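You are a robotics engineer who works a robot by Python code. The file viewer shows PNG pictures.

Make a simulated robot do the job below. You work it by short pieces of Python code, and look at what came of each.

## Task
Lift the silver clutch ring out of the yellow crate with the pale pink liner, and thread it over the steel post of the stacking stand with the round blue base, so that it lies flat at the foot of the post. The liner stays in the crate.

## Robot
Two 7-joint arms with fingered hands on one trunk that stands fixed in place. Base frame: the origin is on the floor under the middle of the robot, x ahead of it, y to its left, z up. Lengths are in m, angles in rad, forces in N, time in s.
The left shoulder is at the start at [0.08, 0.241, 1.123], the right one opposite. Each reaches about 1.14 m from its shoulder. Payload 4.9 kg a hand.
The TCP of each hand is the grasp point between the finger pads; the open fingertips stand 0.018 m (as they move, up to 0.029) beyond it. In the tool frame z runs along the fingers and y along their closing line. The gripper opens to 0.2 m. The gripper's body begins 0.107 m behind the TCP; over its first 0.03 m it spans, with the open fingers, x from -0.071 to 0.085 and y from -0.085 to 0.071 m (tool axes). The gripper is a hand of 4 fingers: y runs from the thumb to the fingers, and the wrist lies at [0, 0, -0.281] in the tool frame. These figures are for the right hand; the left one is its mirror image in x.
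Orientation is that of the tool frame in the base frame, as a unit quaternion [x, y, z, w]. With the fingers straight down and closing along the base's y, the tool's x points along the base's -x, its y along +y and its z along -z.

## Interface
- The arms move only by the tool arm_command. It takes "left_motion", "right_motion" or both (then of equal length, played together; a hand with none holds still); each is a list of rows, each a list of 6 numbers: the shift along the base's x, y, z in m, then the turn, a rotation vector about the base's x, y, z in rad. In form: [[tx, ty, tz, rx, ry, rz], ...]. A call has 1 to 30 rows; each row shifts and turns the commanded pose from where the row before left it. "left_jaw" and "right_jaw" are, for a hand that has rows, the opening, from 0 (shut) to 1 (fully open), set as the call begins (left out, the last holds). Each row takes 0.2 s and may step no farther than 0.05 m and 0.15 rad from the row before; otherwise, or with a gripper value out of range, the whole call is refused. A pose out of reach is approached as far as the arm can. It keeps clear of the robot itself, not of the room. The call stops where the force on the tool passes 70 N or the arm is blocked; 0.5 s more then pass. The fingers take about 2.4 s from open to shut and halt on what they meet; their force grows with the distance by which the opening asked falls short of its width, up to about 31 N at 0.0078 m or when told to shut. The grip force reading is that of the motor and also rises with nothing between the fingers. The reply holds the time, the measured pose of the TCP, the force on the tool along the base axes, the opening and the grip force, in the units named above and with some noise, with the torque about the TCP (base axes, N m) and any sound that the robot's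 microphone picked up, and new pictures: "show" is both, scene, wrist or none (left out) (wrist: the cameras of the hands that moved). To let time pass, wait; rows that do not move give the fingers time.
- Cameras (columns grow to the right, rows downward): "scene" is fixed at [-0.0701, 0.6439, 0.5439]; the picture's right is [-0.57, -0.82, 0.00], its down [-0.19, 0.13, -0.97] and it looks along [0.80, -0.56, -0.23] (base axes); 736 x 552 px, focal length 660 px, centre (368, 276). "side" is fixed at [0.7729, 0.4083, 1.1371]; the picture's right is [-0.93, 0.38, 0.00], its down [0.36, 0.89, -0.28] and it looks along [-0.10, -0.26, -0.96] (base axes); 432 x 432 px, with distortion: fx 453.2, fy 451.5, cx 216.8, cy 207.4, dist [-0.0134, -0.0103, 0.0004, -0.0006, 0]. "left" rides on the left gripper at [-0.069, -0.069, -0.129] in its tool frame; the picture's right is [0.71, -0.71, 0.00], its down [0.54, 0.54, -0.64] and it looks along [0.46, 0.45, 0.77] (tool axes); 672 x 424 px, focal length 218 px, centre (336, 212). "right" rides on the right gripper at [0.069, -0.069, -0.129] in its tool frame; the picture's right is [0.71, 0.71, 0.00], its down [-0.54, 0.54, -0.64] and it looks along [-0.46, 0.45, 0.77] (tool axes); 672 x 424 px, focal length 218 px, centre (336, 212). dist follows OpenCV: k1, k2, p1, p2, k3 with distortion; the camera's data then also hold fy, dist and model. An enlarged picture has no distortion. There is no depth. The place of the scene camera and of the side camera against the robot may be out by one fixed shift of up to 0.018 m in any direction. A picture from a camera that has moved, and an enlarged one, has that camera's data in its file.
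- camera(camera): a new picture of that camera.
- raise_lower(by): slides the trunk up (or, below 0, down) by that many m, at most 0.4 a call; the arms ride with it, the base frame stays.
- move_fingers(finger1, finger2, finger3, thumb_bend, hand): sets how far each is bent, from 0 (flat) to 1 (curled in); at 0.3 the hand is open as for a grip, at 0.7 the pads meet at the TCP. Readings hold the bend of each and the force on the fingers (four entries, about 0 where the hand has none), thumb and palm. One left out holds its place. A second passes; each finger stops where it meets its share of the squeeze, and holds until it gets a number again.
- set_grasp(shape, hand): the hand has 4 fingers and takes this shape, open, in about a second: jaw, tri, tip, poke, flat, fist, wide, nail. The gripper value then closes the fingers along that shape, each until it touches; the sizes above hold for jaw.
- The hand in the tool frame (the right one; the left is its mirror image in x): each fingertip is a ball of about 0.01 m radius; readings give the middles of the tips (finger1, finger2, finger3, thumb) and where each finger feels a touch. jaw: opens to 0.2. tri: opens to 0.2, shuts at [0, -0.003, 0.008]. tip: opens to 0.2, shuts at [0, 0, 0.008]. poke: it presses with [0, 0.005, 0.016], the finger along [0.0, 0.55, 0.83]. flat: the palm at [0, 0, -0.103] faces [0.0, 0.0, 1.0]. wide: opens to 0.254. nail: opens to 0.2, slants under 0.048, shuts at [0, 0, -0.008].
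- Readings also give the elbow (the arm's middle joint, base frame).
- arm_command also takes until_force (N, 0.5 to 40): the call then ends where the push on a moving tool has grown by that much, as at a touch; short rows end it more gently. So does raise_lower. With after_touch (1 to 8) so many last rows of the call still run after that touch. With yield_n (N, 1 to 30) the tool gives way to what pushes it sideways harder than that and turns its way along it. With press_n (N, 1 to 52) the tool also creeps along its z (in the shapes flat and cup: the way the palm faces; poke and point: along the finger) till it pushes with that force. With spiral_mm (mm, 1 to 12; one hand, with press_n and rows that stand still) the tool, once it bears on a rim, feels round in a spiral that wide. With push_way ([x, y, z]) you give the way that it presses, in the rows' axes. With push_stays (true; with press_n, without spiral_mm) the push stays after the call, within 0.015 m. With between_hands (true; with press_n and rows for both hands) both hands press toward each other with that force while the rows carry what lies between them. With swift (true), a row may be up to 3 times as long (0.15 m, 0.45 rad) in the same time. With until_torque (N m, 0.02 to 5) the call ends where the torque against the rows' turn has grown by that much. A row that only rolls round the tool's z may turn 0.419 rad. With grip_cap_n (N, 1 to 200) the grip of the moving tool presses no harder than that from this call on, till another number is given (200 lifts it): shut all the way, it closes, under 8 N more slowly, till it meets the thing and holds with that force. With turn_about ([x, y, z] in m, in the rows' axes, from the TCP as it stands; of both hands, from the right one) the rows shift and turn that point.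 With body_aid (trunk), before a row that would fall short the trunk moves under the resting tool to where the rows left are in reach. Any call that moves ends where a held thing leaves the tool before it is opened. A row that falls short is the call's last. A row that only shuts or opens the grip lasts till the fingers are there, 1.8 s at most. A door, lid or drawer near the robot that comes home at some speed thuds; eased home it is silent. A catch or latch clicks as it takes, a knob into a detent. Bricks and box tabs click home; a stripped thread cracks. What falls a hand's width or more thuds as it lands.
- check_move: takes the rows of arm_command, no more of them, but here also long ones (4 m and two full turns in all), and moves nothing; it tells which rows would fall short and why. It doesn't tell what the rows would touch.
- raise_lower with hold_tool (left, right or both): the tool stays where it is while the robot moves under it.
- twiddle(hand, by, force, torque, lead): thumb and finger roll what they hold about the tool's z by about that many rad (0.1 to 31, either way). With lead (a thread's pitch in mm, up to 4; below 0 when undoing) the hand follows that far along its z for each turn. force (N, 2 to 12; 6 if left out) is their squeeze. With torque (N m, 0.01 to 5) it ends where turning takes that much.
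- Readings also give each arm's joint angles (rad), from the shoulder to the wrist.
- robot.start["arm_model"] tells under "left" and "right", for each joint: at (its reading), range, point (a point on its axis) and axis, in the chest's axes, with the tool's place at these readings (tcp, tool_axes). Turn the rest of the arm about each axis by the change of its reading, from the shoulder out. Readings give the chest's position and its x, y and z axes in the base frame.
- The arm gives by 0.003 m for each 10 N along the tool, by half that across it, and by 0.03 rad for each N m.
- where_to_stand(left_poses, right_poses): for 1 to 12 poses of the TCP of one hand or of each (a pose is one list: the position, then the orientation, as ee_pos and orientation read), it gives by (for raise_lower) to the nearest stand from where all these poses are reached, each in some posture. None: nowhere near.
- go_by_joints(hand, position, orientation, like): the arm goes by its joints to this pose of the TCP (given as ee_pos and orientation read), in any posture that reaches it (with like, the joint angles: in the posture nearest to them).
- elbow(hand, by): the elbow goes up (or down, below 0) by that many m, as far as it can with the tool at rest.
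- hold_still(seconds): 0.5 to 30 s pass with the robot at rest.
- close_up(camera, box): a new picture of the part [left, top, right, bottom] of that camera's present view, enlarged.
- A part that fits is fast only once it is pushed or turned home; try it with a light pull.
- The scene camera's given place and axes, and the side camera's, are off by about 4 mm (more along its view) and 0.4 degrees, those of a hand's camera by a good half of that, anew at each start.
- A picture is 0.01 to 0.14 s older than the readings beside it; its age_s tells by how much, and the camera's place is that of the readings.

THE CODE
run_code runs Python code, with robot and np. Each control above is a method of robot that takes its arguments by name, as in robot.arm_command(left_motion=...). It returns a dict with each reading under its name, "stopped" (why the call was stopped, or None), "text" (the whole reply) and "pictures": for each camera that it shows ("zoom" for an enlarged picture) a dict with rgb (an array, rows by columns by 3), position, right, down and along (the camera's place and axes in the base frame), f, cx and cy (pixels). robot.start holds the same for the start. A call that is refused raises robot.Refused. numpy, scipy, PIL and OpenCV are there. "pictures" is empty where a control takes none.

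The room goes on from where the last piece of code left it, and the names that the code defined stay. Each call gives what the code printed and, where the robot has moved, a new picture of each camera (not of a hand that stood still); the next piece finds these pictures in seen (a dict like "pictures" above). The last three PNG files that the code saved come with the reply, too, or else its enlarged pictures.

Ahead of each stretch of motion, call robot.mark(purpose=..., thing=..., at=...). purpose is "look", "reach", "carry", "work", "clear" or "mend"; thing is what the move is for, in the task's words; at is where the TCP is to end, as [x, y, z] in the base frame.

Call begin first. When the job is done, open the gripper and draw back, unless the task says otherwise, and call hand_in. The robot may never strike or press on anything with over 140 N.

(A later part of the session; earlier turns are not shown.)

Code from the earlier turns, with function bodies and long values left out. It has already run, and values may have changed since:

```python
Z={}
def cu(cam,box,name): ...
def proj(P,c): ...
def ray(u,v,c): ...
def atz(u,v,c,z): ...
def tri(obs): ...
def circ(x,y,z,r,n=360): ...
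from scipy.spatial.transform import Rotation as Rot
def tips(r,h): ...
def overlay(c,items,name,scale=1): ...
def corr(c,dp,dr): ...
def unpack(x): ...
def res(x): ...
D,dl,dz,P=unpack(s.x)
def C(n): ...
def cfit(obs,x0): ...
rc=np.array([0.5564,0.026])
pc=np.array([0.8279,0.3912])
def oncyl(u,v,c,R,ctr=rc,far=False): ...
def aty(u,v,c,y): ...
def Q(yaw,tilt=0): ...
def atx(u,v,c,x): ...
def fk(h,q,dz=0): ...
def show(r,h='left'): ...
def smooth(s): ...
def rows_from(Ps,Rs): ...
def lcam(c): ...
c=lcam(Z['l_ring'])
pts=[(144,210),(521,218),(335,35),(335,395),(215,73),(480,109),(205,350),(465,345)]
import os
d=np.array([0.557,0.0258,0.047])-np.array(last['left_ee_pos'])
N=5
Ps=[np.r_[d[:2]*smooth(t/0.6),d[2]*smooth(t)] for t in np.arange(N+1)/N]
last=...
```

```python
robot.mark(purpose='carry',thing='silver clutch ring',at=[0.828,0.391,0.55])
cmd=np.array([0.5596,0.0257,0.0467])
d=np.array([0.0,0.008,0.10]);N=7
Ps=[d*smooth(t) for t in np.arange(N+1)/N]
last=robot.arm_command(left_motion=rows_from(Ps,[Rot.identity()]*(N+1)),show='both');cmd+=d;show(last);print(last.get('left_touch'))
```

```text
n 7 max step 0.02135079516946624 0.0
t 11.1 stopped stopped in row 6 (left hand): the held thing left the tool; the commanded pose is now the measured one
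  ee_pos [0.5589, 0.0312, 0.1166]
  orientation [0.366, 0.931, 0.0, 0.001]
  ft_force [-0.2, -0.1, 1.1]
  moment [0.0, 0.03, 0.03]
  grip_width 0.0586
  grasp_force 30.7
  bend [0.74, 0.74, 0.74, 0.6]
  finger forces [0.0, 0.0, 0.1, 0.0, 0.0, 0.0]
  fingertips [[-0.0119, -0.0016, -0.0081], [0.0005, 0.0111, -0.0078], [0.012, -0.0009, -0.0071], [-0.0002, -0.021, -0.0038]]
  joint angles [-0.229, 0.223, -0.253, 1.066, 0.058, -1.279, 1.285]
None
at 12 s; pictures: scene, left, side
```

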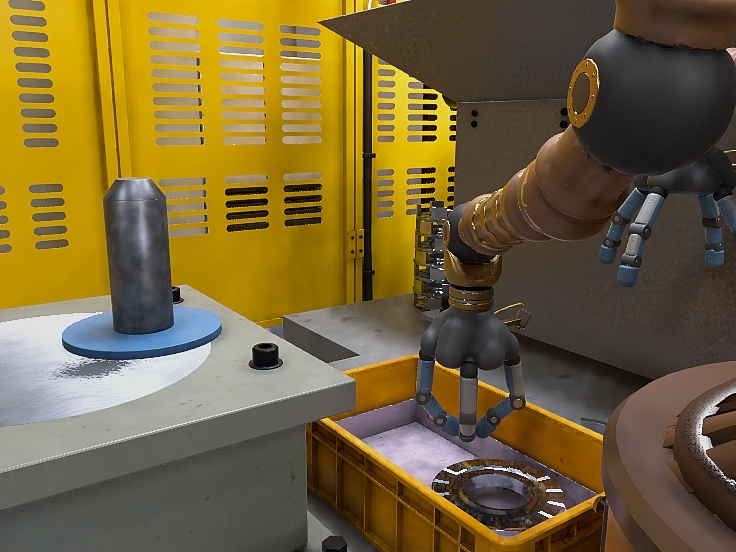

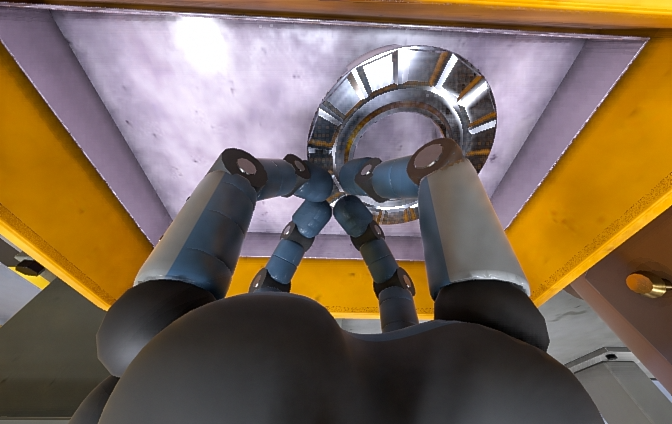

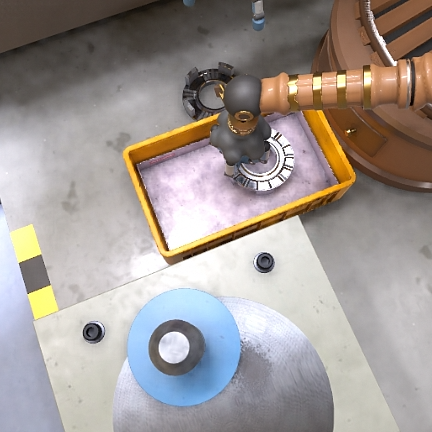

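```python
print(last['text'])
cu('scene',[380,380,610,552],'s_r2')
cu('left',[280,25,530,245],'l_r2')
cu('side',[200,100,320,220],'d_r2')
```

```text
t: 11.1
left_ee_pos: [0.5589, 0.0312, 0.1166]
left_orientation: [0.366, 0.931, 0.0, 0.001]
left_ft_force: [-0.2, -0.1, 1.1]
left_moment: [0.0, 0.03, 0.03]
left_grip_width: 0.0586
left_grasp_force: 30.7
left_shape: jaw
left_bend: [0.74, 0.74, 0.74, 0.6]
left_finger forces: [0.0, 0.0, 0.1, 0.0, 0.0, 0.0]
left_fingertips: [[-0.0119, -0.0016, -0.0081], [0.0005, 0.0111, -0.0078], [0.012, -0.0009, -0.0071], [-0.0002, -0.021, -0.0038]]
left_joint angles: [-0.229, 0.223, -0.253, 1.066, 0.058, -1.279, 1.285]
left_elbow: [0.2106, 0.1973, 0.5555]
right_ee_pos: [0.4464, -0.2627, 0.3392]
right_orientation: [0.001, 1.0, 0.0, -0.001]
right_ft_force: [0.6, -0.1, 0.6]
right_moment: [-0.01, 0.0, -0.01]
right_grip_width: 0.2
right_grasp_force: 0.0
right_shape: jaw
right_bend: [0.3, 0.3, 0.3, 0.3]
right_finger forces: [0.0, 0.0, 0.0, 0.0, 0.0, 0.1]
right_fingertips: [[0.1093, 0.0001, 0.0084], [-0.0005, 0.1092, 0.0076], [-0.1092, -0.0008, 0.0082], [0.0002, -0.1092, 0.008]]
right_joint angles: [0.161, -0.183, -0.089, 2.059, -0.017, -1.876, -1.649]
right_elbow: [0.0394, -0.2328, 0.5362]
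left joints allow a turn about the tool's z of: [5.061, -1.745]
trunk travel left (down, up): [-0.001, 0.839]
chest position: [0.0016, 0.0003, 0.9833]
chest axes: [[1.0, 0.0, -0.0027], [0.0, 1.0, 0.0006], [0.0027, -0.0006, 1.0]]
stopped in row 6 (left hand): the held thing left the tool; the commanded pose is now the measured one
s_r2 {'position': array([-0.0701,  0.6439,  0.5439]), 'right': array([-0.5735, -0.8192,  0.    ]), 'down': array([-0.1858,  0.1301, -0.9739]), 'along': array([ 0.7979, -0.5585, -0.2268]), 'f': 2113.3, 'cx': -38.4, 'cy': -331.2, 'age_s': 0.036, 'rgb': (552, 736, 3)}
l_r2 {'position': array([ 0.5621, -0.0667,  0.2463]), 'right': array([-0.9992, -0.0401, -0.0011]), 'down': array([-0.0315,  0.7658,  0.6423]), 'along': array([-0.0249,  0.6418, -0.7664]), 'f': 419.6, 'cx': 203.0, 'cy': 360.4, 'age_s': 0.048, 'rgb': (424, 672, 3)}
d_r2 {'position': array([0.7729, 0.4083, 1.1371]), 'right': array([-0.9265,  0.3764,  0.    ]), 'down': array([ 0.3618,  0.8906, -0.2757]), 'along': array([-0.1038, -0.2554, -0.9612]), 'f': 1621.7, 'cx': 60.9, 'cy': 386.6, 'age_s': 0.047, 'rgb': (432, 432, 3)}
at 13 s; pictures: s_r2.png, l_r2.png, d_r2.png
```

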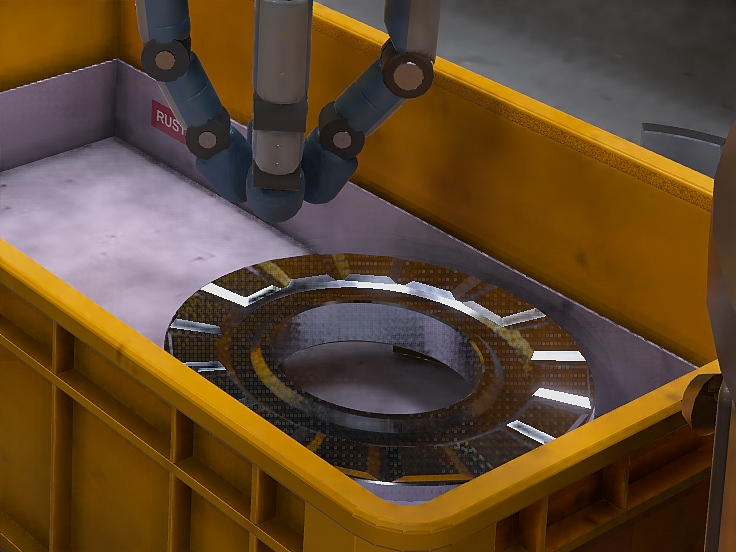

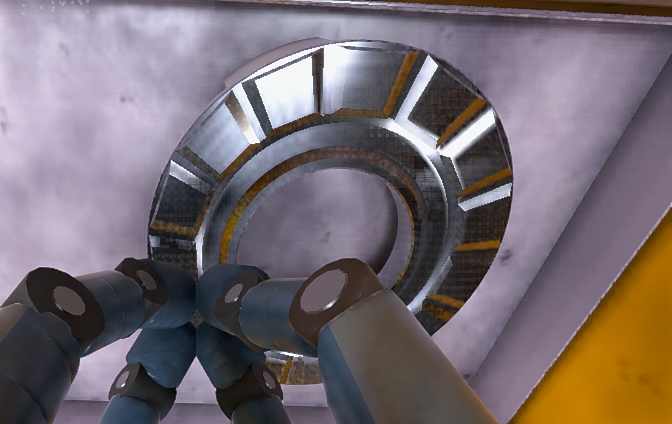

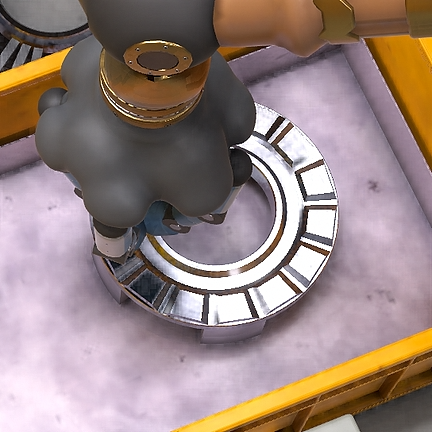

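```python
def fitz(c,pts,z):
    P=np.array([atz(u,v,c,z) for u,v in pts]);A=np.c_[2*P[:,:2],np.ones(len(P))];k=np.linalg.lstsq(A,(P[:,:2]**2).sum(1),rcond=None)[0]
    return k[:2],round(float(np.sqrt(k[2]+k[0]**2+k[1]**2)),4)
print(fitz(lcam(Z['l_r2']),[(148,238),(512,180),(365,40),(300,384),(200,122),(480,90),(470,300)],0.0475))
print(fitz(C('d_r2'),[(339,208),(215,326),(130,290),(305,290),(300,127)],0.0475))
print(fitz(C('s_r2'),[(164,345),(595,405),(350,253),(400,484),(210,283),(520,300)],0.0475))
rc2=np.array([0.4955,0.027])
for q in [(201,342),(263,334),(121,303)]:print(oncyl(*q,C('d_r2'),0.0897,rc2),np.degrees(np.arctan2(*(atz(*q,C('d_r2'),0.006)[:2]-rc2)[::-1])))
for q in [(225,80),(320,38)]:print(np.degrees(np.arctan2(*(atz(*q,lcam(Z['l_r2']),0.006)[:2]-rc2)[::-1])))
overlay(C('d_r2'),[(circ(*rc2,0.0475,0.0897),'red')],'o1',2)
p=cu('scene',[400,290,540,460],'s_shut')
overlay(C('s_shut'),[(tips(last,'left'),'red')],'s_shut')
```

```text
(array([0.4939, 0.0289]), 0.0887)
(array([0.4922, 0.0286]), 0.0894)
(array([0.4932, 0.0291]), 0.0897)
(np.float64(64.3), np.float64(0.0069)) 64.34948151852853
(np.float64(95.5), np.float64(-0.0056)) 93.5780570695501
(np.float64(22.3), np.float64(0.0171)) 20.73208237497628
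-52.64267978228129
-83.32177479544383
s_shut {'position': array([-0.0701,  0.6439,  0.5439]), 'right': array([-0.5735, -0.8192,  0.    ]), 'down': array([-0.1858,  0.1301, -0.9739]), 'along': array([ 0.7979, -0.5585, -0.2268]), 'f': 2144.4, 'cx': 36.8, 'cy': -45.5, 'age_s': 0.036, 'rgb': (552, 736, 3)}
at 13 s; pictures: o1.png, s_shut.png
```

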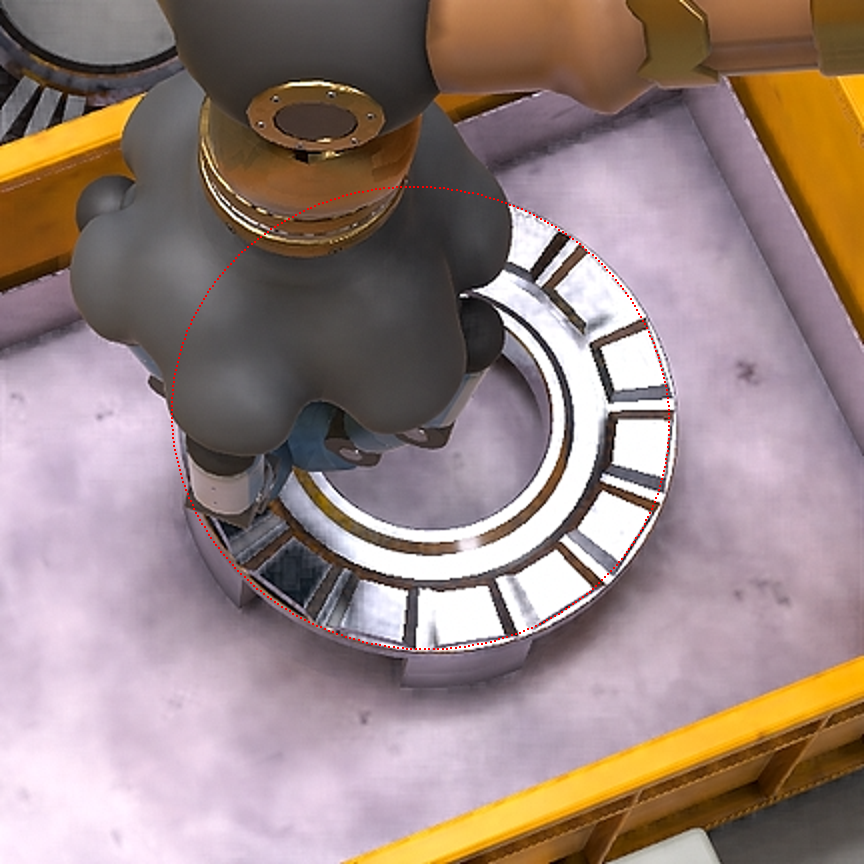

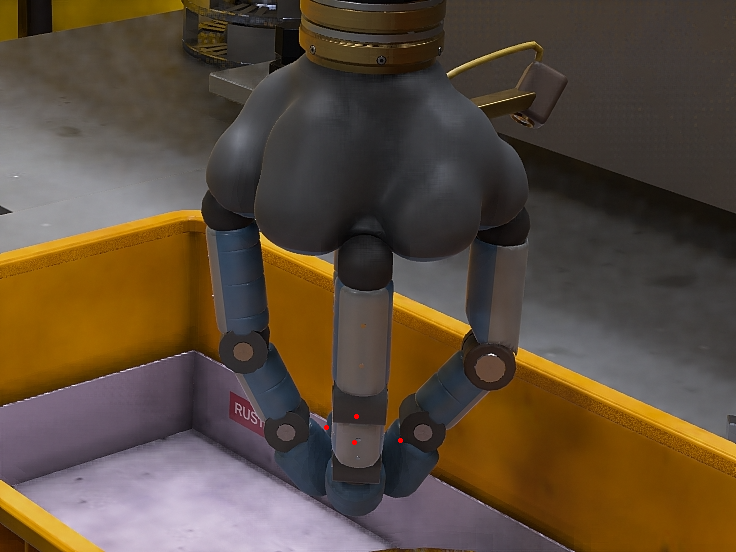

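```python
r=robot.camera(camera='left');print(r['text'][:700])
cur=np.array(r.get('left_ee_pos',last['left_ee_pos']))
```

```text
taken
at 13 s; pictures: none, as the robot has not moved
```

```python
robot.mark(purpose='mend',thing='silver clutch ring',at=[0.493,0.029,0.032])
cmd=np.array(last['left_ee_pos'])
d=np.array([0.4935,0.0293,0.085])-cmd;N=11
ts=np.arange(N+1)/N
Ps=[np.r_[d[:2]*smooth(t/0.85),d[2]*smooth((t-0.4)/0.6)] for t in ts];Rs=[Rot.from_rotvec([0,0,np.radians(4)*smooth(t)]) for t in ts]
last=robot.arm_command(left_motion=rows_from(Ps,Rs),left_jaw=1.0,show='wrist');cmd=cmd+d;show(last)
p=cu('left',[180,20,480,270],'l_r3')
overlay(lcam(p),[(circ(0.493,0.029,0.0475,0.0897),'red')],'l_r3')
```

```text
n 11 max step 0.01086695252112936 0.009493751904161492
t 15.5 stopped None
  ee_pos [0.4933, 0.0301, 0.0848]
  orientation [0.334, 0.943, 0.001, 0.001]
  ft_force [0.3, 0.0, -0.2]
  moment [0.0, 0.0, -0.01]
  grip_width 0.199
  grasp_force 0.1
  bend [0.3, 0.3, 0.3, 0.3]
  finger forces [0.1, 0.0, 0.0, 0.0, 0.0, 0.1]
  fingertips [[-0.1099, -0.0001, 0.0083], [0.0, 0.11, 0.0082], [0.1099, 0.0, 0.0085], [-0.0004, -0.11, 0.0086]]
  joint angles [-0.251, 0.106, -0.262, 1.133, 0.028, -1.23, 1.391]
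l_r3 {'position': array([ 0.5027, -0.0686,  0.214 ]), 'right': array([-0.9947, -0.1034, -0.0026]), 'down': array([-0.081 ,  0.7619,  0.6426]), 'along': array([-0.0645,  0.6394, -0.7662]), 'f': 369.3, 'cx': 346.2, 'cy': 325.6, 'age_s': 0.042, 'rgb': (424, 672, 3)}
at 16 s; pictures: scene, left, side, l_r3.png
```

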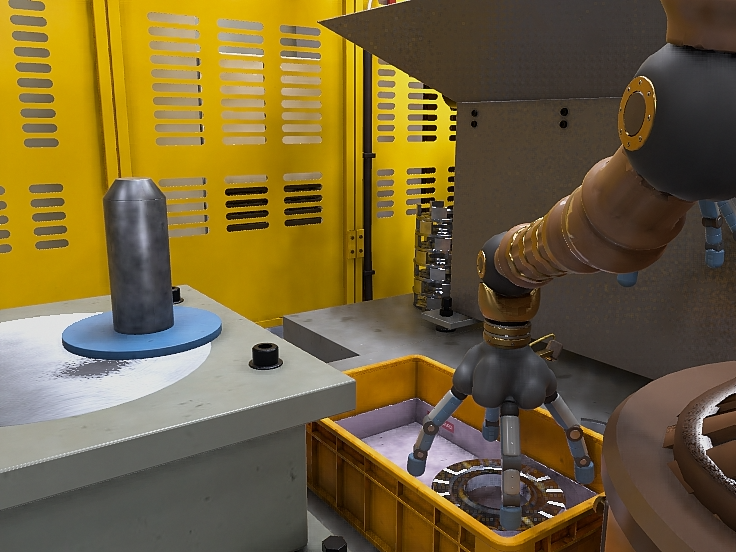

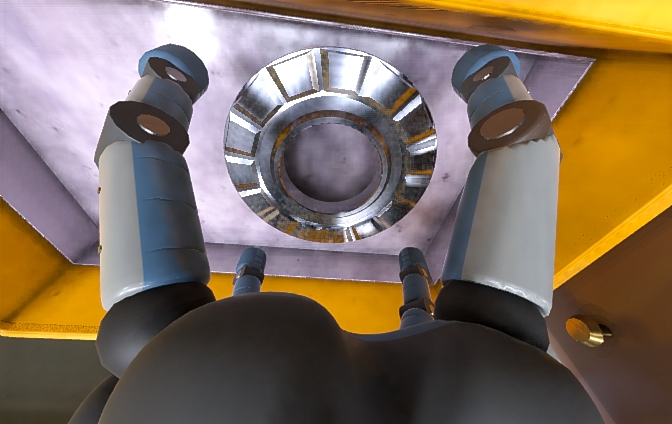

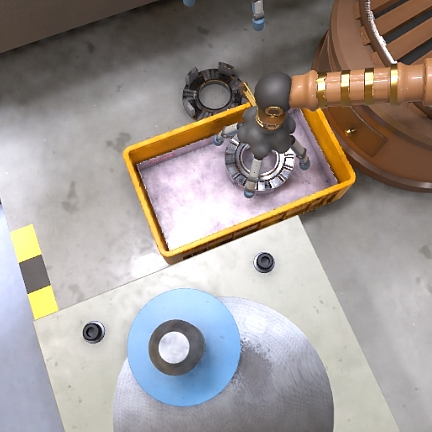

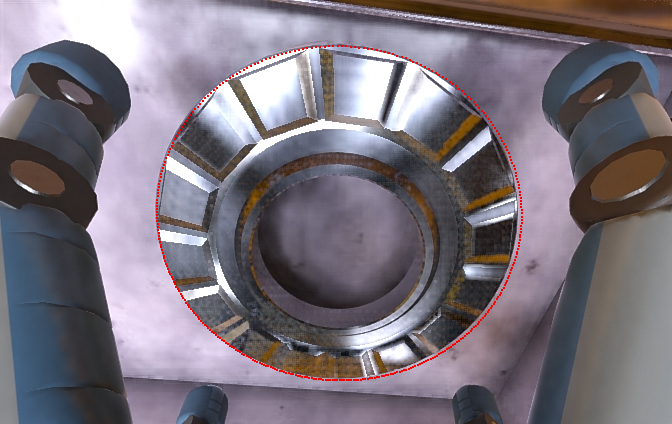

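```python
d=np.array([0,-0.0005,-0.053]);N=5
Ps=[d*smooth(t) for t in np.arange(N+1)/N]
last=robot.arm_command(left_motion=rows_from(Ps,[Rot.identity()]*(N+1)));cmd=cmd+d;show(last)
if last['stopped'] is None and np.linalg.norm(last['left_ft_force'])<4:
    last=robot.arm_command(left_motion=[[0]*6],left_jaw=0.80,show='both');show(last);print(last.get('left_touch'),last.get('left_mean force'))
    G2=last
    cu('scene',[400,380,610,540],'s_g2');cu('left',[80,20,590,300],'l_g2')
```

```text
n 5 max step 0.01568869809767528 0.0
t 17.5 stopped None
  ee_pos [0.4941, 0.0283, 0.0333]
  orientation [0.334, 0.943, 0.001, 0.001]
  ft_force [-0.5, 0.3, 0.7]
  moment [-0.03, 0.0, 0.02]
  grip_width 0.199
  grasp_force 0.0
  bend [0.3, 0.3, 0.3, 0.3]
  finger forces [0.0, 0.0, 0.0, 0.1, 0.0, 0.0]
  fingertips [[-0.1099, -0.0001, 0.0083], [0.0, 0.11, 0.0082], [0.1099, 0.0, 0.0085], [-0.0004, -0.11, 0.0086]]
  joint angles [-0.281, 0.19, -0.271, 0.878, 0.056, -1.058, 1.408]
t 18.8 stopped None
  ee_pos [0.493, 0.0295, 0.0313]
  orientation [0.333, 0.943, -0.001, -0.006]
  ft_force [3.6, 0.6, -0.8]
  moment [0.25, 0.74, -0.25]
  grip_width 0.1657
  grasp_force 29.0
  bend [0.39, 0.39, 0.36, 0.36]
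  finger forces [32.6, 33.6, 28.6, 0.1, 33.3, 0.0]
  fingertips [[-0.0878, 0.0002, 0.007], [0.0006, 0.0875, 0.0081], [0.0955, -0.0001, 0.0084], [0.0002, -0.0949, 0.0086]]
  joint angles [-0.283, 0.202, -0.269, 0.859, 0.068, -1.061, 1.407]
[[-0.0892, 0.0, -0.0111], [0.0002, 0.0893, -0.0102], [0.0884, -0.0003, 0.0079], [0.0005, -0.0892, -0.0187]] [1.14, 0.27, -0.13]
s_g2 {'position': array([-0.0701,  0.6439,  0.5439]), 'right': array([-0.5735, -0.8192,  0.    ]), 'down': array([-0.1858,  0.1301, -0.9739]), 'along': array([ 0.7979, -0.5585, -0.2268]), 'f': 2278.4, 'cx': -104.6, 'cy': -358.8, 'age_s': 0.077, 'rgb': (552, 736, 3)}
l_g2 {'position': array([ 0.5041, -0.0682,  0.1584]), 'right': array([-0.9942, -0.1063,  0.013 ]), 'down': array([-0.073 ,  0.7615,  0.644 ]), 'along': array([-0.0783,  0.6393, -0.765 ]), 'f': 286.9, 'cx': 337.3, 'cy': 279.3, 'age_s': 0.023, 'rgb': (424, 672, 3)}
at 19 s; pictures: scene, left, side, s_g2.png, l_g2.png
```

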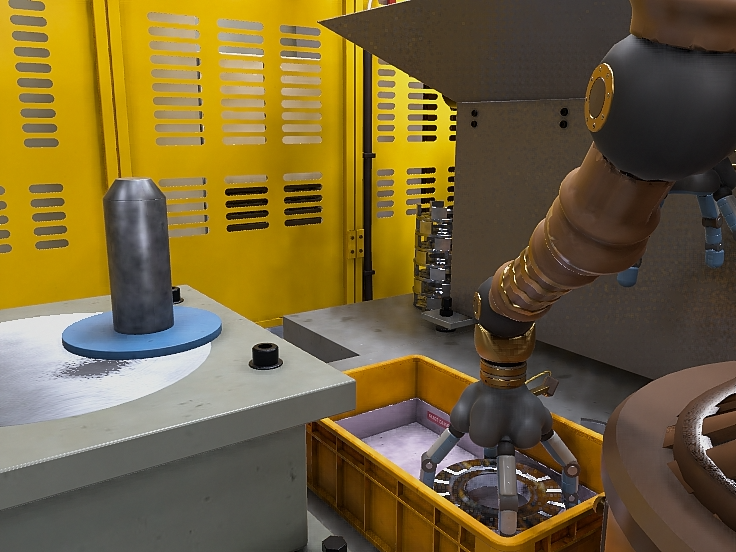

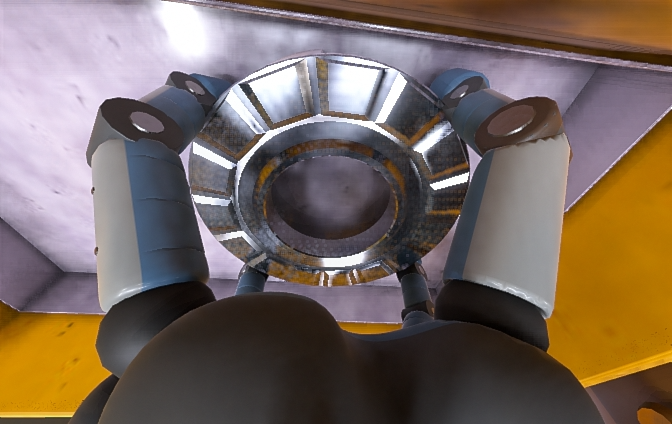

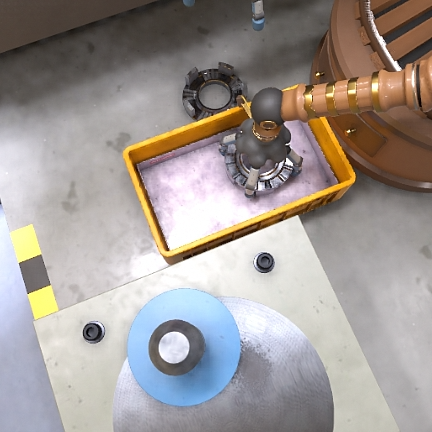

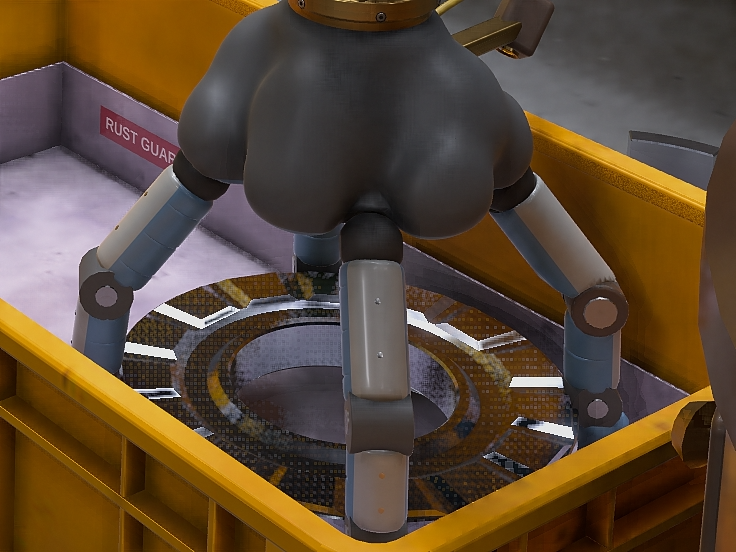

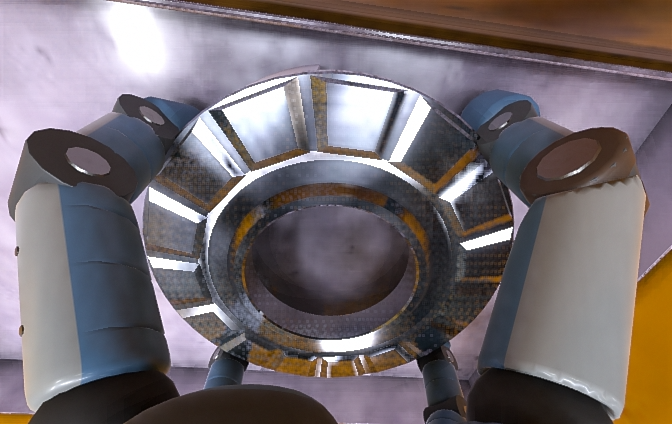

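```python
robot.mark(purpose='carry',thing='silver clutch ring',at=[0.828,0.391,0.55])
last=robot.arm_command(left_motion=[[0,0,0.002,0,0,0],[0,0,0.003,0,0,0],[0,0,0.004,0,0,0],[0,0,0.003,0,0,0],[0]*6,[0]*6],show='both');cmd=cmd+[0,0,0.012]
show(last);print(last.get('left_touch'),last.get('left_mean force'))
cu('scene',[400,380,610,540],'s_g3');cu('left',[80,20,590,300],'l_g3');_=0
```

```text
t 20.5 stopped None
  ee_pos [0.4931, 0.0272, 0.044]
  orientation [0.33, 0.944, -0.001, 0.002]
  ft_force [-0.4, 0.5, -19.3]
  moment [0.03, 0.01, -0.02]
  grip_width 0.1655
  grasp_force 22.8
  bend [0.39, 0.39, 0.36, 0.36]
  finger forces [23.4, 27.6, 23.2, 0.0, 26.4, 0.0]
  fingertips [[-0.0873, -0.0002, 0.0088], [0.0007, 0.0892, 0.008], [0.0955, -0.0001, 0.0084], [-0.0007, -0.0955, 0.0092]]
  joint angles [-0.274, 0.162, -0.265, 0.949, 0.049, -1.098, 1.412]
[[-0.0887, 0.0003, -0.0103], [0.0008, 0.0892, -0.0101], [0.0872, -0.0001, 0.008], [0.0, -0.0889, -0.0196]] [-0.04, 0.15, -19.17]
s_g3 {'position': array([-0.0701,  0.6439,  0.5439]), 'right': array([-0.5735, -0.8192,  0.    ]), 'down': array([-0.1858,  0.1301, -0.9739]), 'along': array([ 0.7979, -0.5585, -0.2268]), 'f': 2278.4, 'cx': -104.6, 'cy': -358.8, 'age_s': 0.051, 'rgb': (552, 736, 3)}
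l_g3 {'position': array([ 0.5024, -0.0689,  0.1721]), 'right': array([-0.9936, -0.1128, -0.0024]), 'down': array([-0.0884,  0.7647,  0.6383]), 'along': array([-0.0702,  0.6345, -0.7698]), 'f': 286.9, 'cx': 337.3, 'cy': 279.3, 'age_s': 0.03, 'rgb': (424, 672, 3)}
at 21 s; pictures: scene, left, side, s_g3.png, l_g3.png
```

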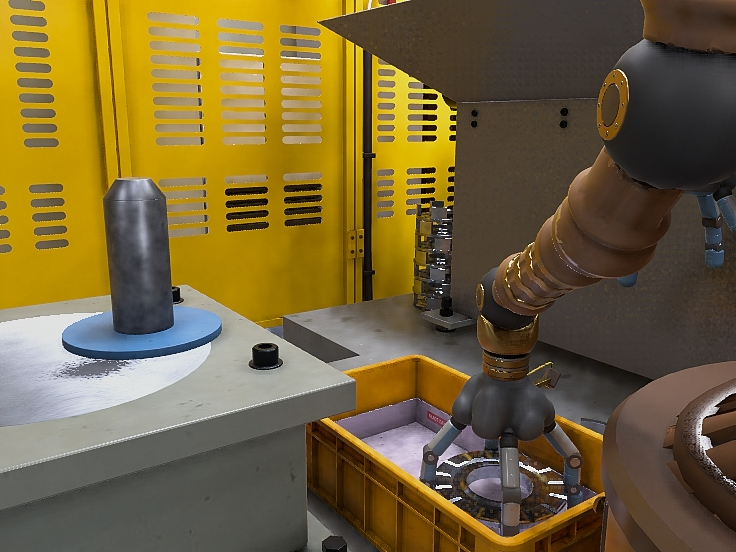

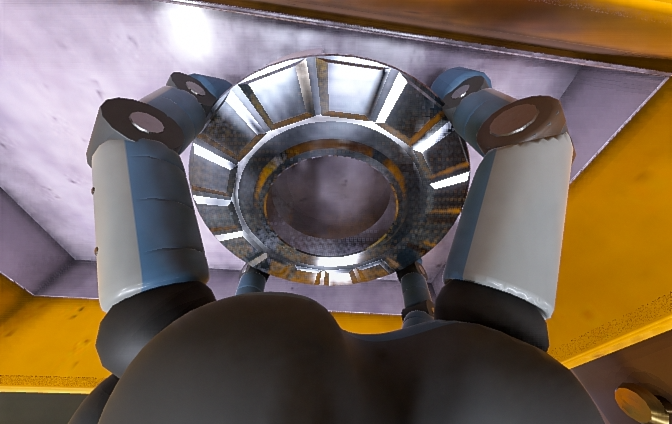

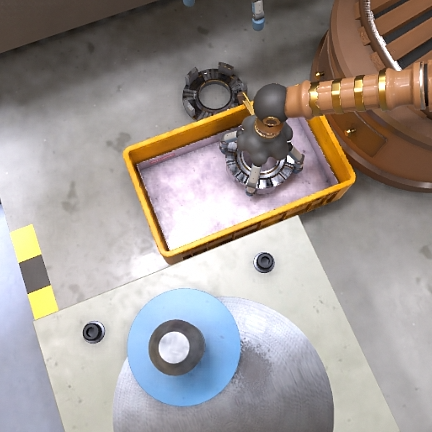

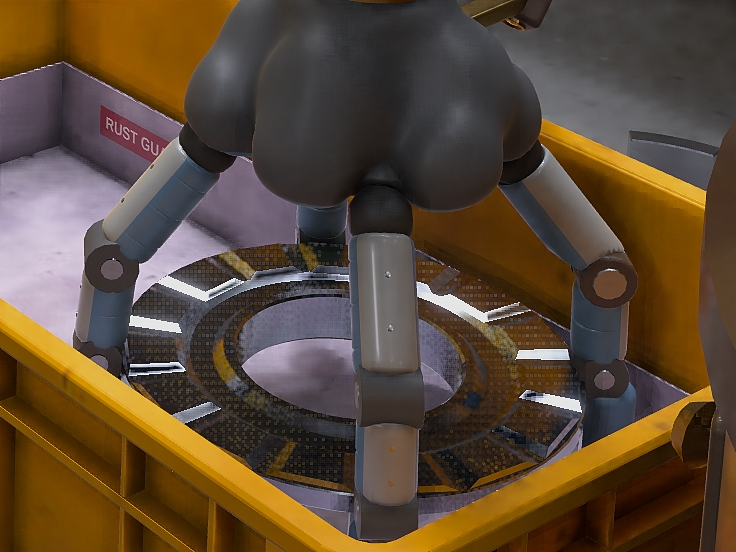

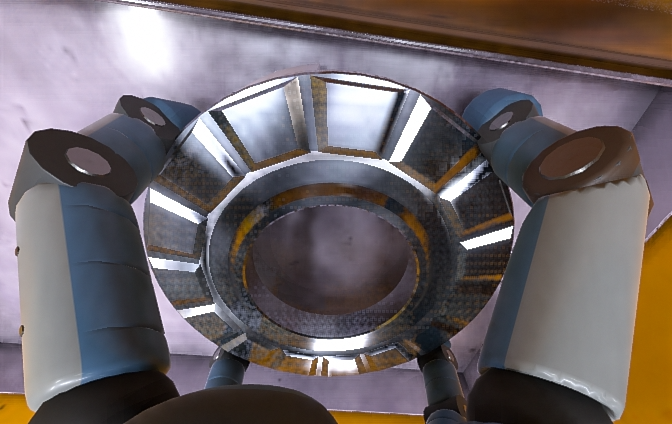

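```python
from scipy.interpolate import CubicSpline
print(cmd)
d=np.array([0.004,0.010,0.13]);N=9
Ps=[d*smooth(t) for t in np.arange(N+1)/N]
lift=rows_from(Ps,[Rot.identity()]*(N+1))
def carry_rows(start,end,dyaw,N=26):
    W=np.array([start,start+[0.03,0.015,0.085],[0.62,0.115,0.37],[0.725,0.215,0.495],[0.79,0.32,0.522],end])
    u=np.r_[0,np.cumsum(np.linalg.norm(np.diff(W,axis=0),axis=1))];u/=u[-1]
    cs=CubicSpline(u,W,bc_type='natural');ts=np.arange(N+1)/N
    def trap(t,a):
        t=np.clip(t,0,1);v=1/(1-a)
        return np.where(t<a,v*t*t/(2*a),np.where(t>1-a,1-v*(1-t)**2/(2*a),v*(t-a/2)))
    Ps=cs(trap(ts,0.3));Rs=[Rot.from_rotvec([0,0,dyaw*float(trap(t,0.22))]) for t in ts]
    return Ps,rows_from(Ps,Rs)
dyaw=np.radians(-131)
Ps,cr=carry_rows(cmd+d,np.array([0.8279,0.3912,0.512]),dyaw)
print(Ps)
c=robot.check_move(left_motion=[[*map(float,d),0,0,0]]+cr+[[0,0,-0.15,0,0,0],[0.006,0.008,0,0,0,0]]);print(c['text'])
last=robot.arm_command(left_motion=lift,show='both');cmd=cmd+d
show(last);print(last.get('left_touch'))
```

```text
[0.4935 0.0288 0.044 ]
n 9 max step 0.02165142976080725 0.0
n 26 max step 0.036640498878885625 0.11274069625801658
[[0.4975 0.0388 0.174 ]
 [0.4981 0.0391 0.1762]
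 [0.5    0.0399 0.1829]
 [0.5032 0.0413 0.194 ]
 [0.5078 0.0435 0.2094]
 [0.5143 0.0467 0.2287]
 [0.5236 0.0516 0.2511]
 [0.5371 0.0595 0.2754]
 [0.5557 0.0711 0.3007]
 [0.5774 0.0854 0.3251]
 [0.6002 0.101  0.3488]
 [0.6226 0.1169 0.373 ]
 [0.6438 0.1327 0.3983]
 [0.6638 0.149  0.424 ]
 [0.683  0.1665 0.4487]
 [0.7016 0.1861 0.4713]
 [0.7201 0.2085 0.4906]
 [0.7388 0.2346 0.5056]
 [0.7574 0.2636 0.5157]
 [0.7749 0.2931 0.521 ]
 [0.7896 0.3193 0.522 ]
 [0.8016 0.3414 0.5205]
 [0.8112 0.3593 0.518 ]
 [0.8185 0.3733 0.5155]
 [0.8237 0.3832 0.5136]
 [0.8269 0.3892 0.5124]
 [0.8279 0.3912 0.512 ]]
every row is in reach
left fingertips at the last pose, as now bent (base frame): [[0.747, 0.383, 0.354], [0.85, 0.312, 0.354], [0.927, 0.416, 0.353], [0.816, 0.494, 0.353]]
t 22.7 stopped None
  ee_pos [0.4963, 0.0387, 0.1741]
  orientation [0.33, 0.944, -0.001, 0.002]
  ft_force [0.5, 0.4, -19.7]
  moment [-0.02, 0.04, 0.02]
  grip_width 0.1656
  grasp_force 22.5
  bend [0.39, 0.39, 0.36, 0.36]
  finger forces [23.8, 26.7, 23.0, 0.0, 25.6, 0.0]
  fingertips [[-0.0873, -0.0002, 0.0088], [0.0009, 0.0888, 0.0076], [0.0955, -0.0001, 0.0084], [-0.0007, -0.0955, 0.0092]]
  joint angles [-0.225, 0.028, -0.234, 1.449, 0.007, -1.468, 1.356]
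[[-0.0893, -0.0002, -0.0121], [0.0006, 0.0889, -0.0101], [0.0882, -0.0005, 0.0079], [0.0001, -0.0894, -0.0178]]
at 23 s; pictures: scene, left, side
```

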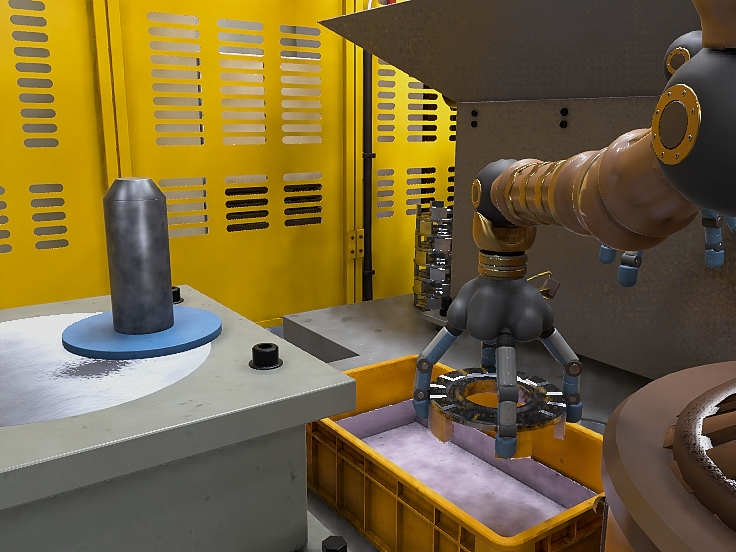

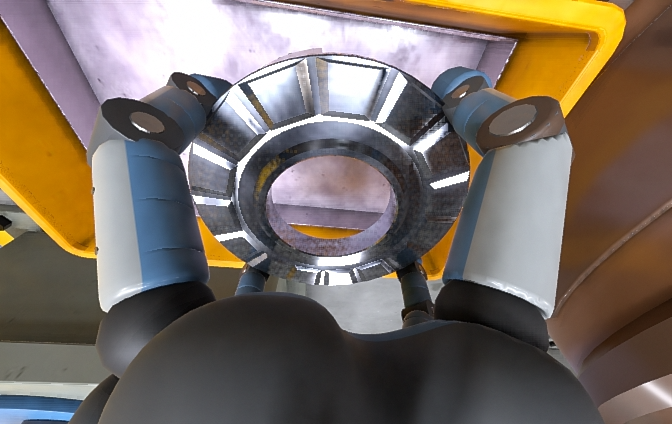

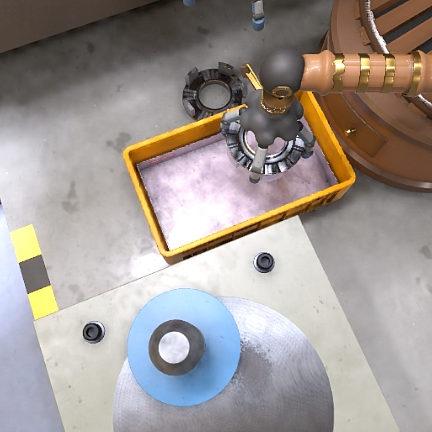

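```python
last=robot.arm_command(left_motion=cr,show='both');cmd=np.array([0.8279,0.3912,0.512])
show(last);print(last.get('left_touch'),last['chest position'],last['trunk travel left (down, up)'])
cu('scene',[20,20,280,280],'s_c');cu('left',[180,40,480,300],'l_c');_=0
```

```text
t 29.2 stopped None
  ee_pos [0.8283, 0.3912, 0.5115]
  orientation [0.996, 0.091, -0.003, -0.001]
  ft_force [0.3, -0.8, -20.3]
  moment [0.01, -0.01, 0.0]
  grip_width 0.1656
  grasp_force 22.8
  bend [0.39, 0.39, 0.36, 0.36]
  finger forces [23.5, 26.5, 23.2, 0.0, 25.5, 0.1]
  fingertips [[-0.0873, -0.0002, 0.0088], [0.0009, 0.0888, 0.0076], [0.0937, 0.0003, 0.0077], [-0.0007, -0.0955, 0.0092]]
  joint angles [0.541, 0.92, -0.726, 1.072, 0.572, -1.806, -1.286]
[[-0.0887, 0.0, -0.0115], [0.0003, 0.0888, -0.0116], [0.088, -0.0004, 0.0077], [-0.0004, -0.0895, -0.0185]] [0.0065, 0.0019, 0.9819] [-0.001, 0.839]
s_c {'position': array([-0.0701,  0.6439,  0.5439]), 'right': array([-0.5735, -0.8192,  0.    ]), 'down': array([-0.1858,  0.1301, -0.9739]), 'along': array([ 0.7979, -0.5585, -0.2268]), 'f': 1402.1, 'cx': 781.3, 'cy': 543.5, 'age_s': 0.084, 'rgb': (552, 736, 3)}
l_c {'position': array([0.7479, 0.4486, 0.6422]), 'right': array([ 0.5658,  0.8246, -0.003 ]), 'down': array([ 0.6352, -0.4335,  0.6391]), 'along': array([ 0.5258, -0.3635, -0.7691]), 'f': 355.1, 'cx': 345.8, 'cy': 280.5, 'age_s': 0.03, 'rgb': (424, 672, 3)}
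at 29 s; pictures: scene, left, side, s_c.png, l_c.png
```

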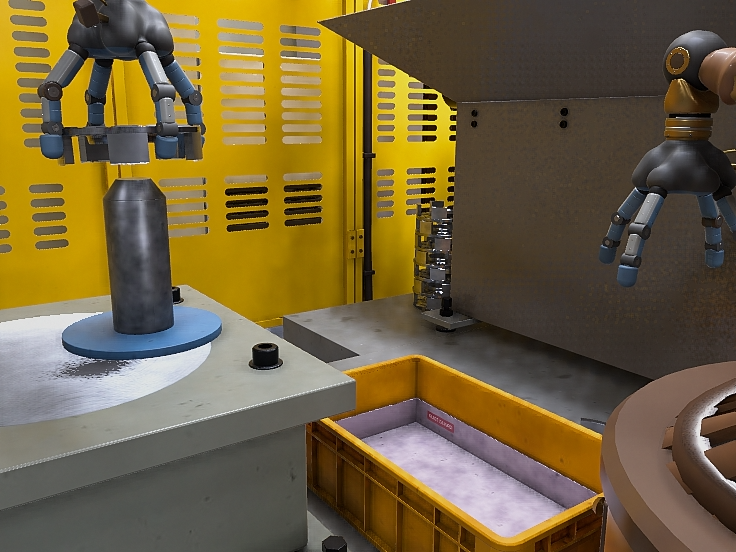

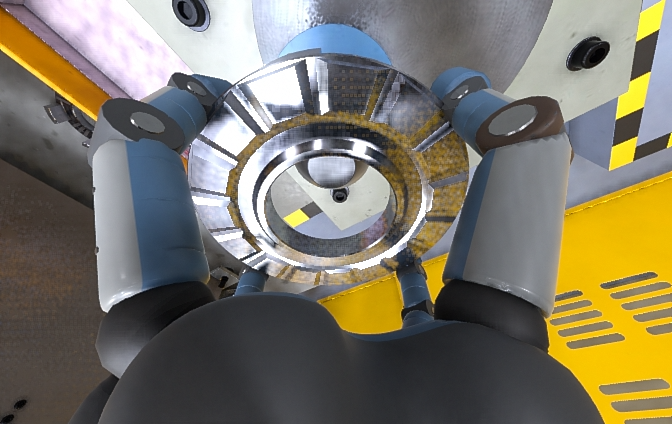

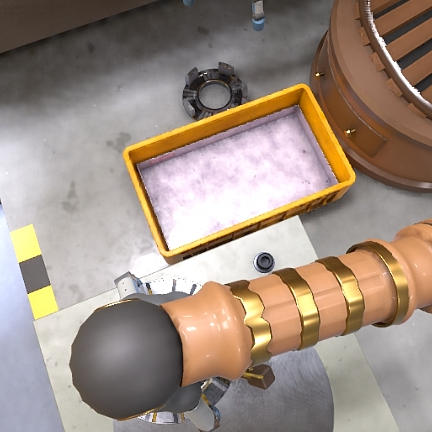

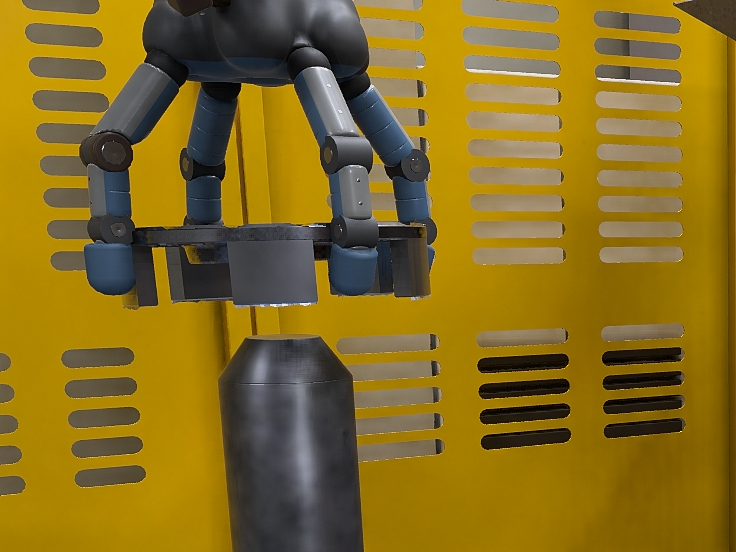

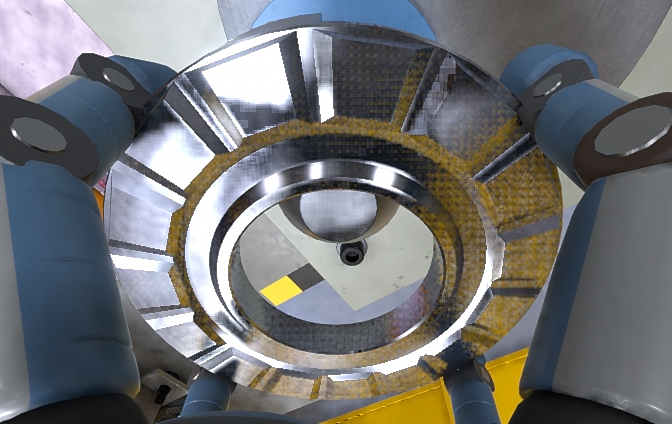

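```python
zt=0.5115+0.017
cs_=C('s_c');cl=lcam(Z['l_c'])
print(tips(last,'left'))
overlay(cs_,[(circ(0.8283,0.3912,zt,0.0897),'red'),(circ(0.8283,0.3912,zt-0.042,0.0897),'cyan'),(circ(*pc,0.4633,0.022),'lime'),(tips(last,'left'),'red')],'o1',2)
overlay(cl,[(circ(0.8283,0.3912,zt,0.0897),'red'),(circ(0.8283,0.3912,zt,0.0445),'red'),(circ(*pc,0.4633,0.022),'lime'),(circ(*pc,0.438,0.04),'lime')],'o2',2)
```

```text
[[0.7424 0.3756 0.5032]
 [0.8452 0.304  0.5037]
 [0.9205 0.4079 0.5033]
 [0.8102 0.485  0.5025]]
at 29 s; pictures: o1.png, o2.png
```

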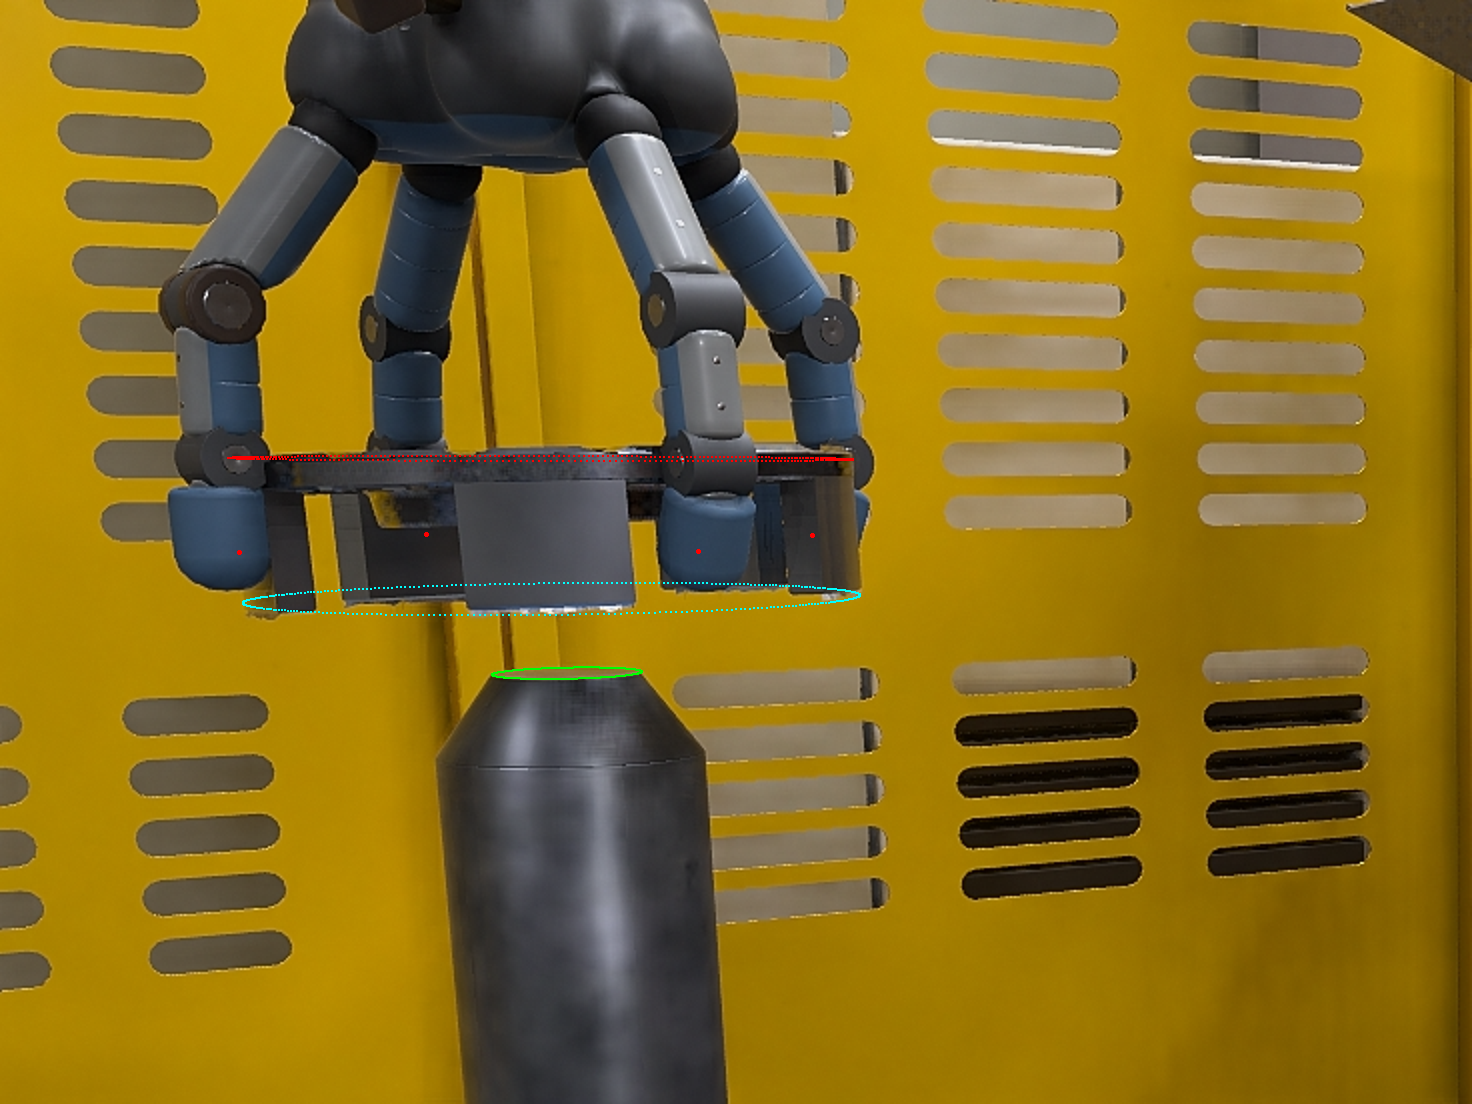

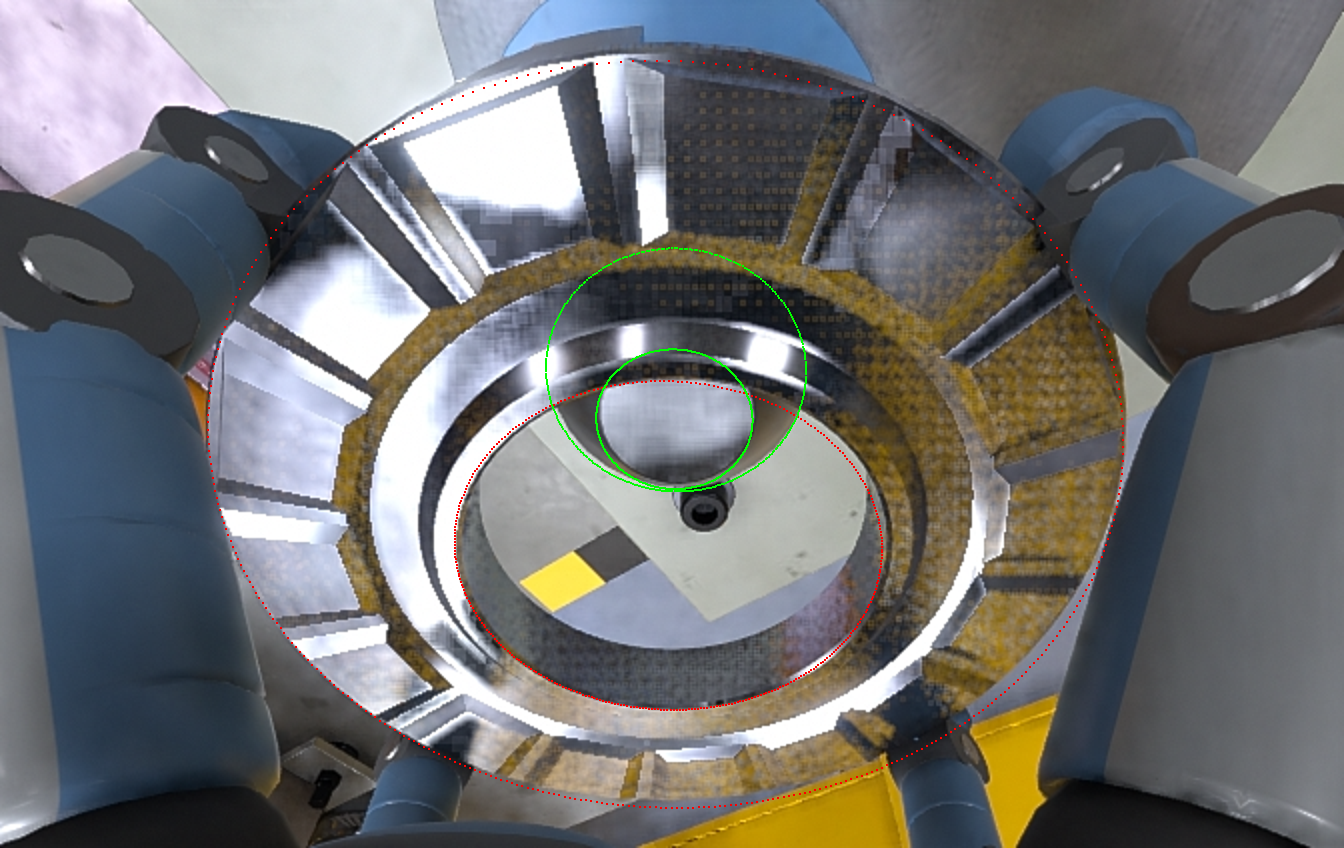

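```python
robot.mark(purpose='carry',thing='silver clutch ring',at=[0.828,0.391,0.366])
d=np.array([0,0,0.367-0.512]);N=14
Ps=[d*smooth(t) for t in np.arange(N+1)/N]
last=robot.arm_command(left_motion=rows_from(Ps,[Rot.identity()]*(N+1)),show='both');cmd=cmd+d
show(last);print(last.get('left_touch'))
cu('scene',[20,120,280,380],'s_t');_=0
```

```text
n 14 max step 0.015430029154518958 0.0
t 32.5 stopped None
  ee_pos [0.8257, 0.39, 0.3673]
  orientation [0.996, 0.092, -0.004, 0.0]
  ft_force [1.0, 0.4, -19.3]
  moment [-0.01, -0.02, -0.02]
  grip_width 0.1656
  grasp_force 23.2
  bend [0.39, 0.39, 0.36, 0.36]
  finger forces [23.2, 26.6, 23.1, 0.0, 25.6, 0.0]
  fingertips [[-0.0873, -0.0002, 0.0088], [0.0009, 0.0888, 0.0076], [0.0937, 0.0003, 0.0077], [-0.0007, -0.0955, 0.0092]]
  joint angles [0.464, 0.866, -0.73, 0.777, 0.532, -1.506, -1.365]
[[-0.0886, -0.0006, -0.0112], [-0.0002, 0.0884, -0.0108], [0.0875, 0.0001, 0.0084], [0.0001, -0.0884, -0.0188]]
s_t {'position': array([-0.0701,  0.6439,  0.5439]), 'right': array([-0.5735, -0.8192,  0.    ]), 'down': array([-0.1858,  0.1301, -0.9739]), 'along': array([ 0.7979, -0.5585, -0.2268]), 'f': 1402.1, 'cx': 781.3, 'cy': 331.2, 'age_s': 0.051, 'rgb': (552, 736, 3)}
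at 32 s; pictures: scene, left, side, s_t.png
```

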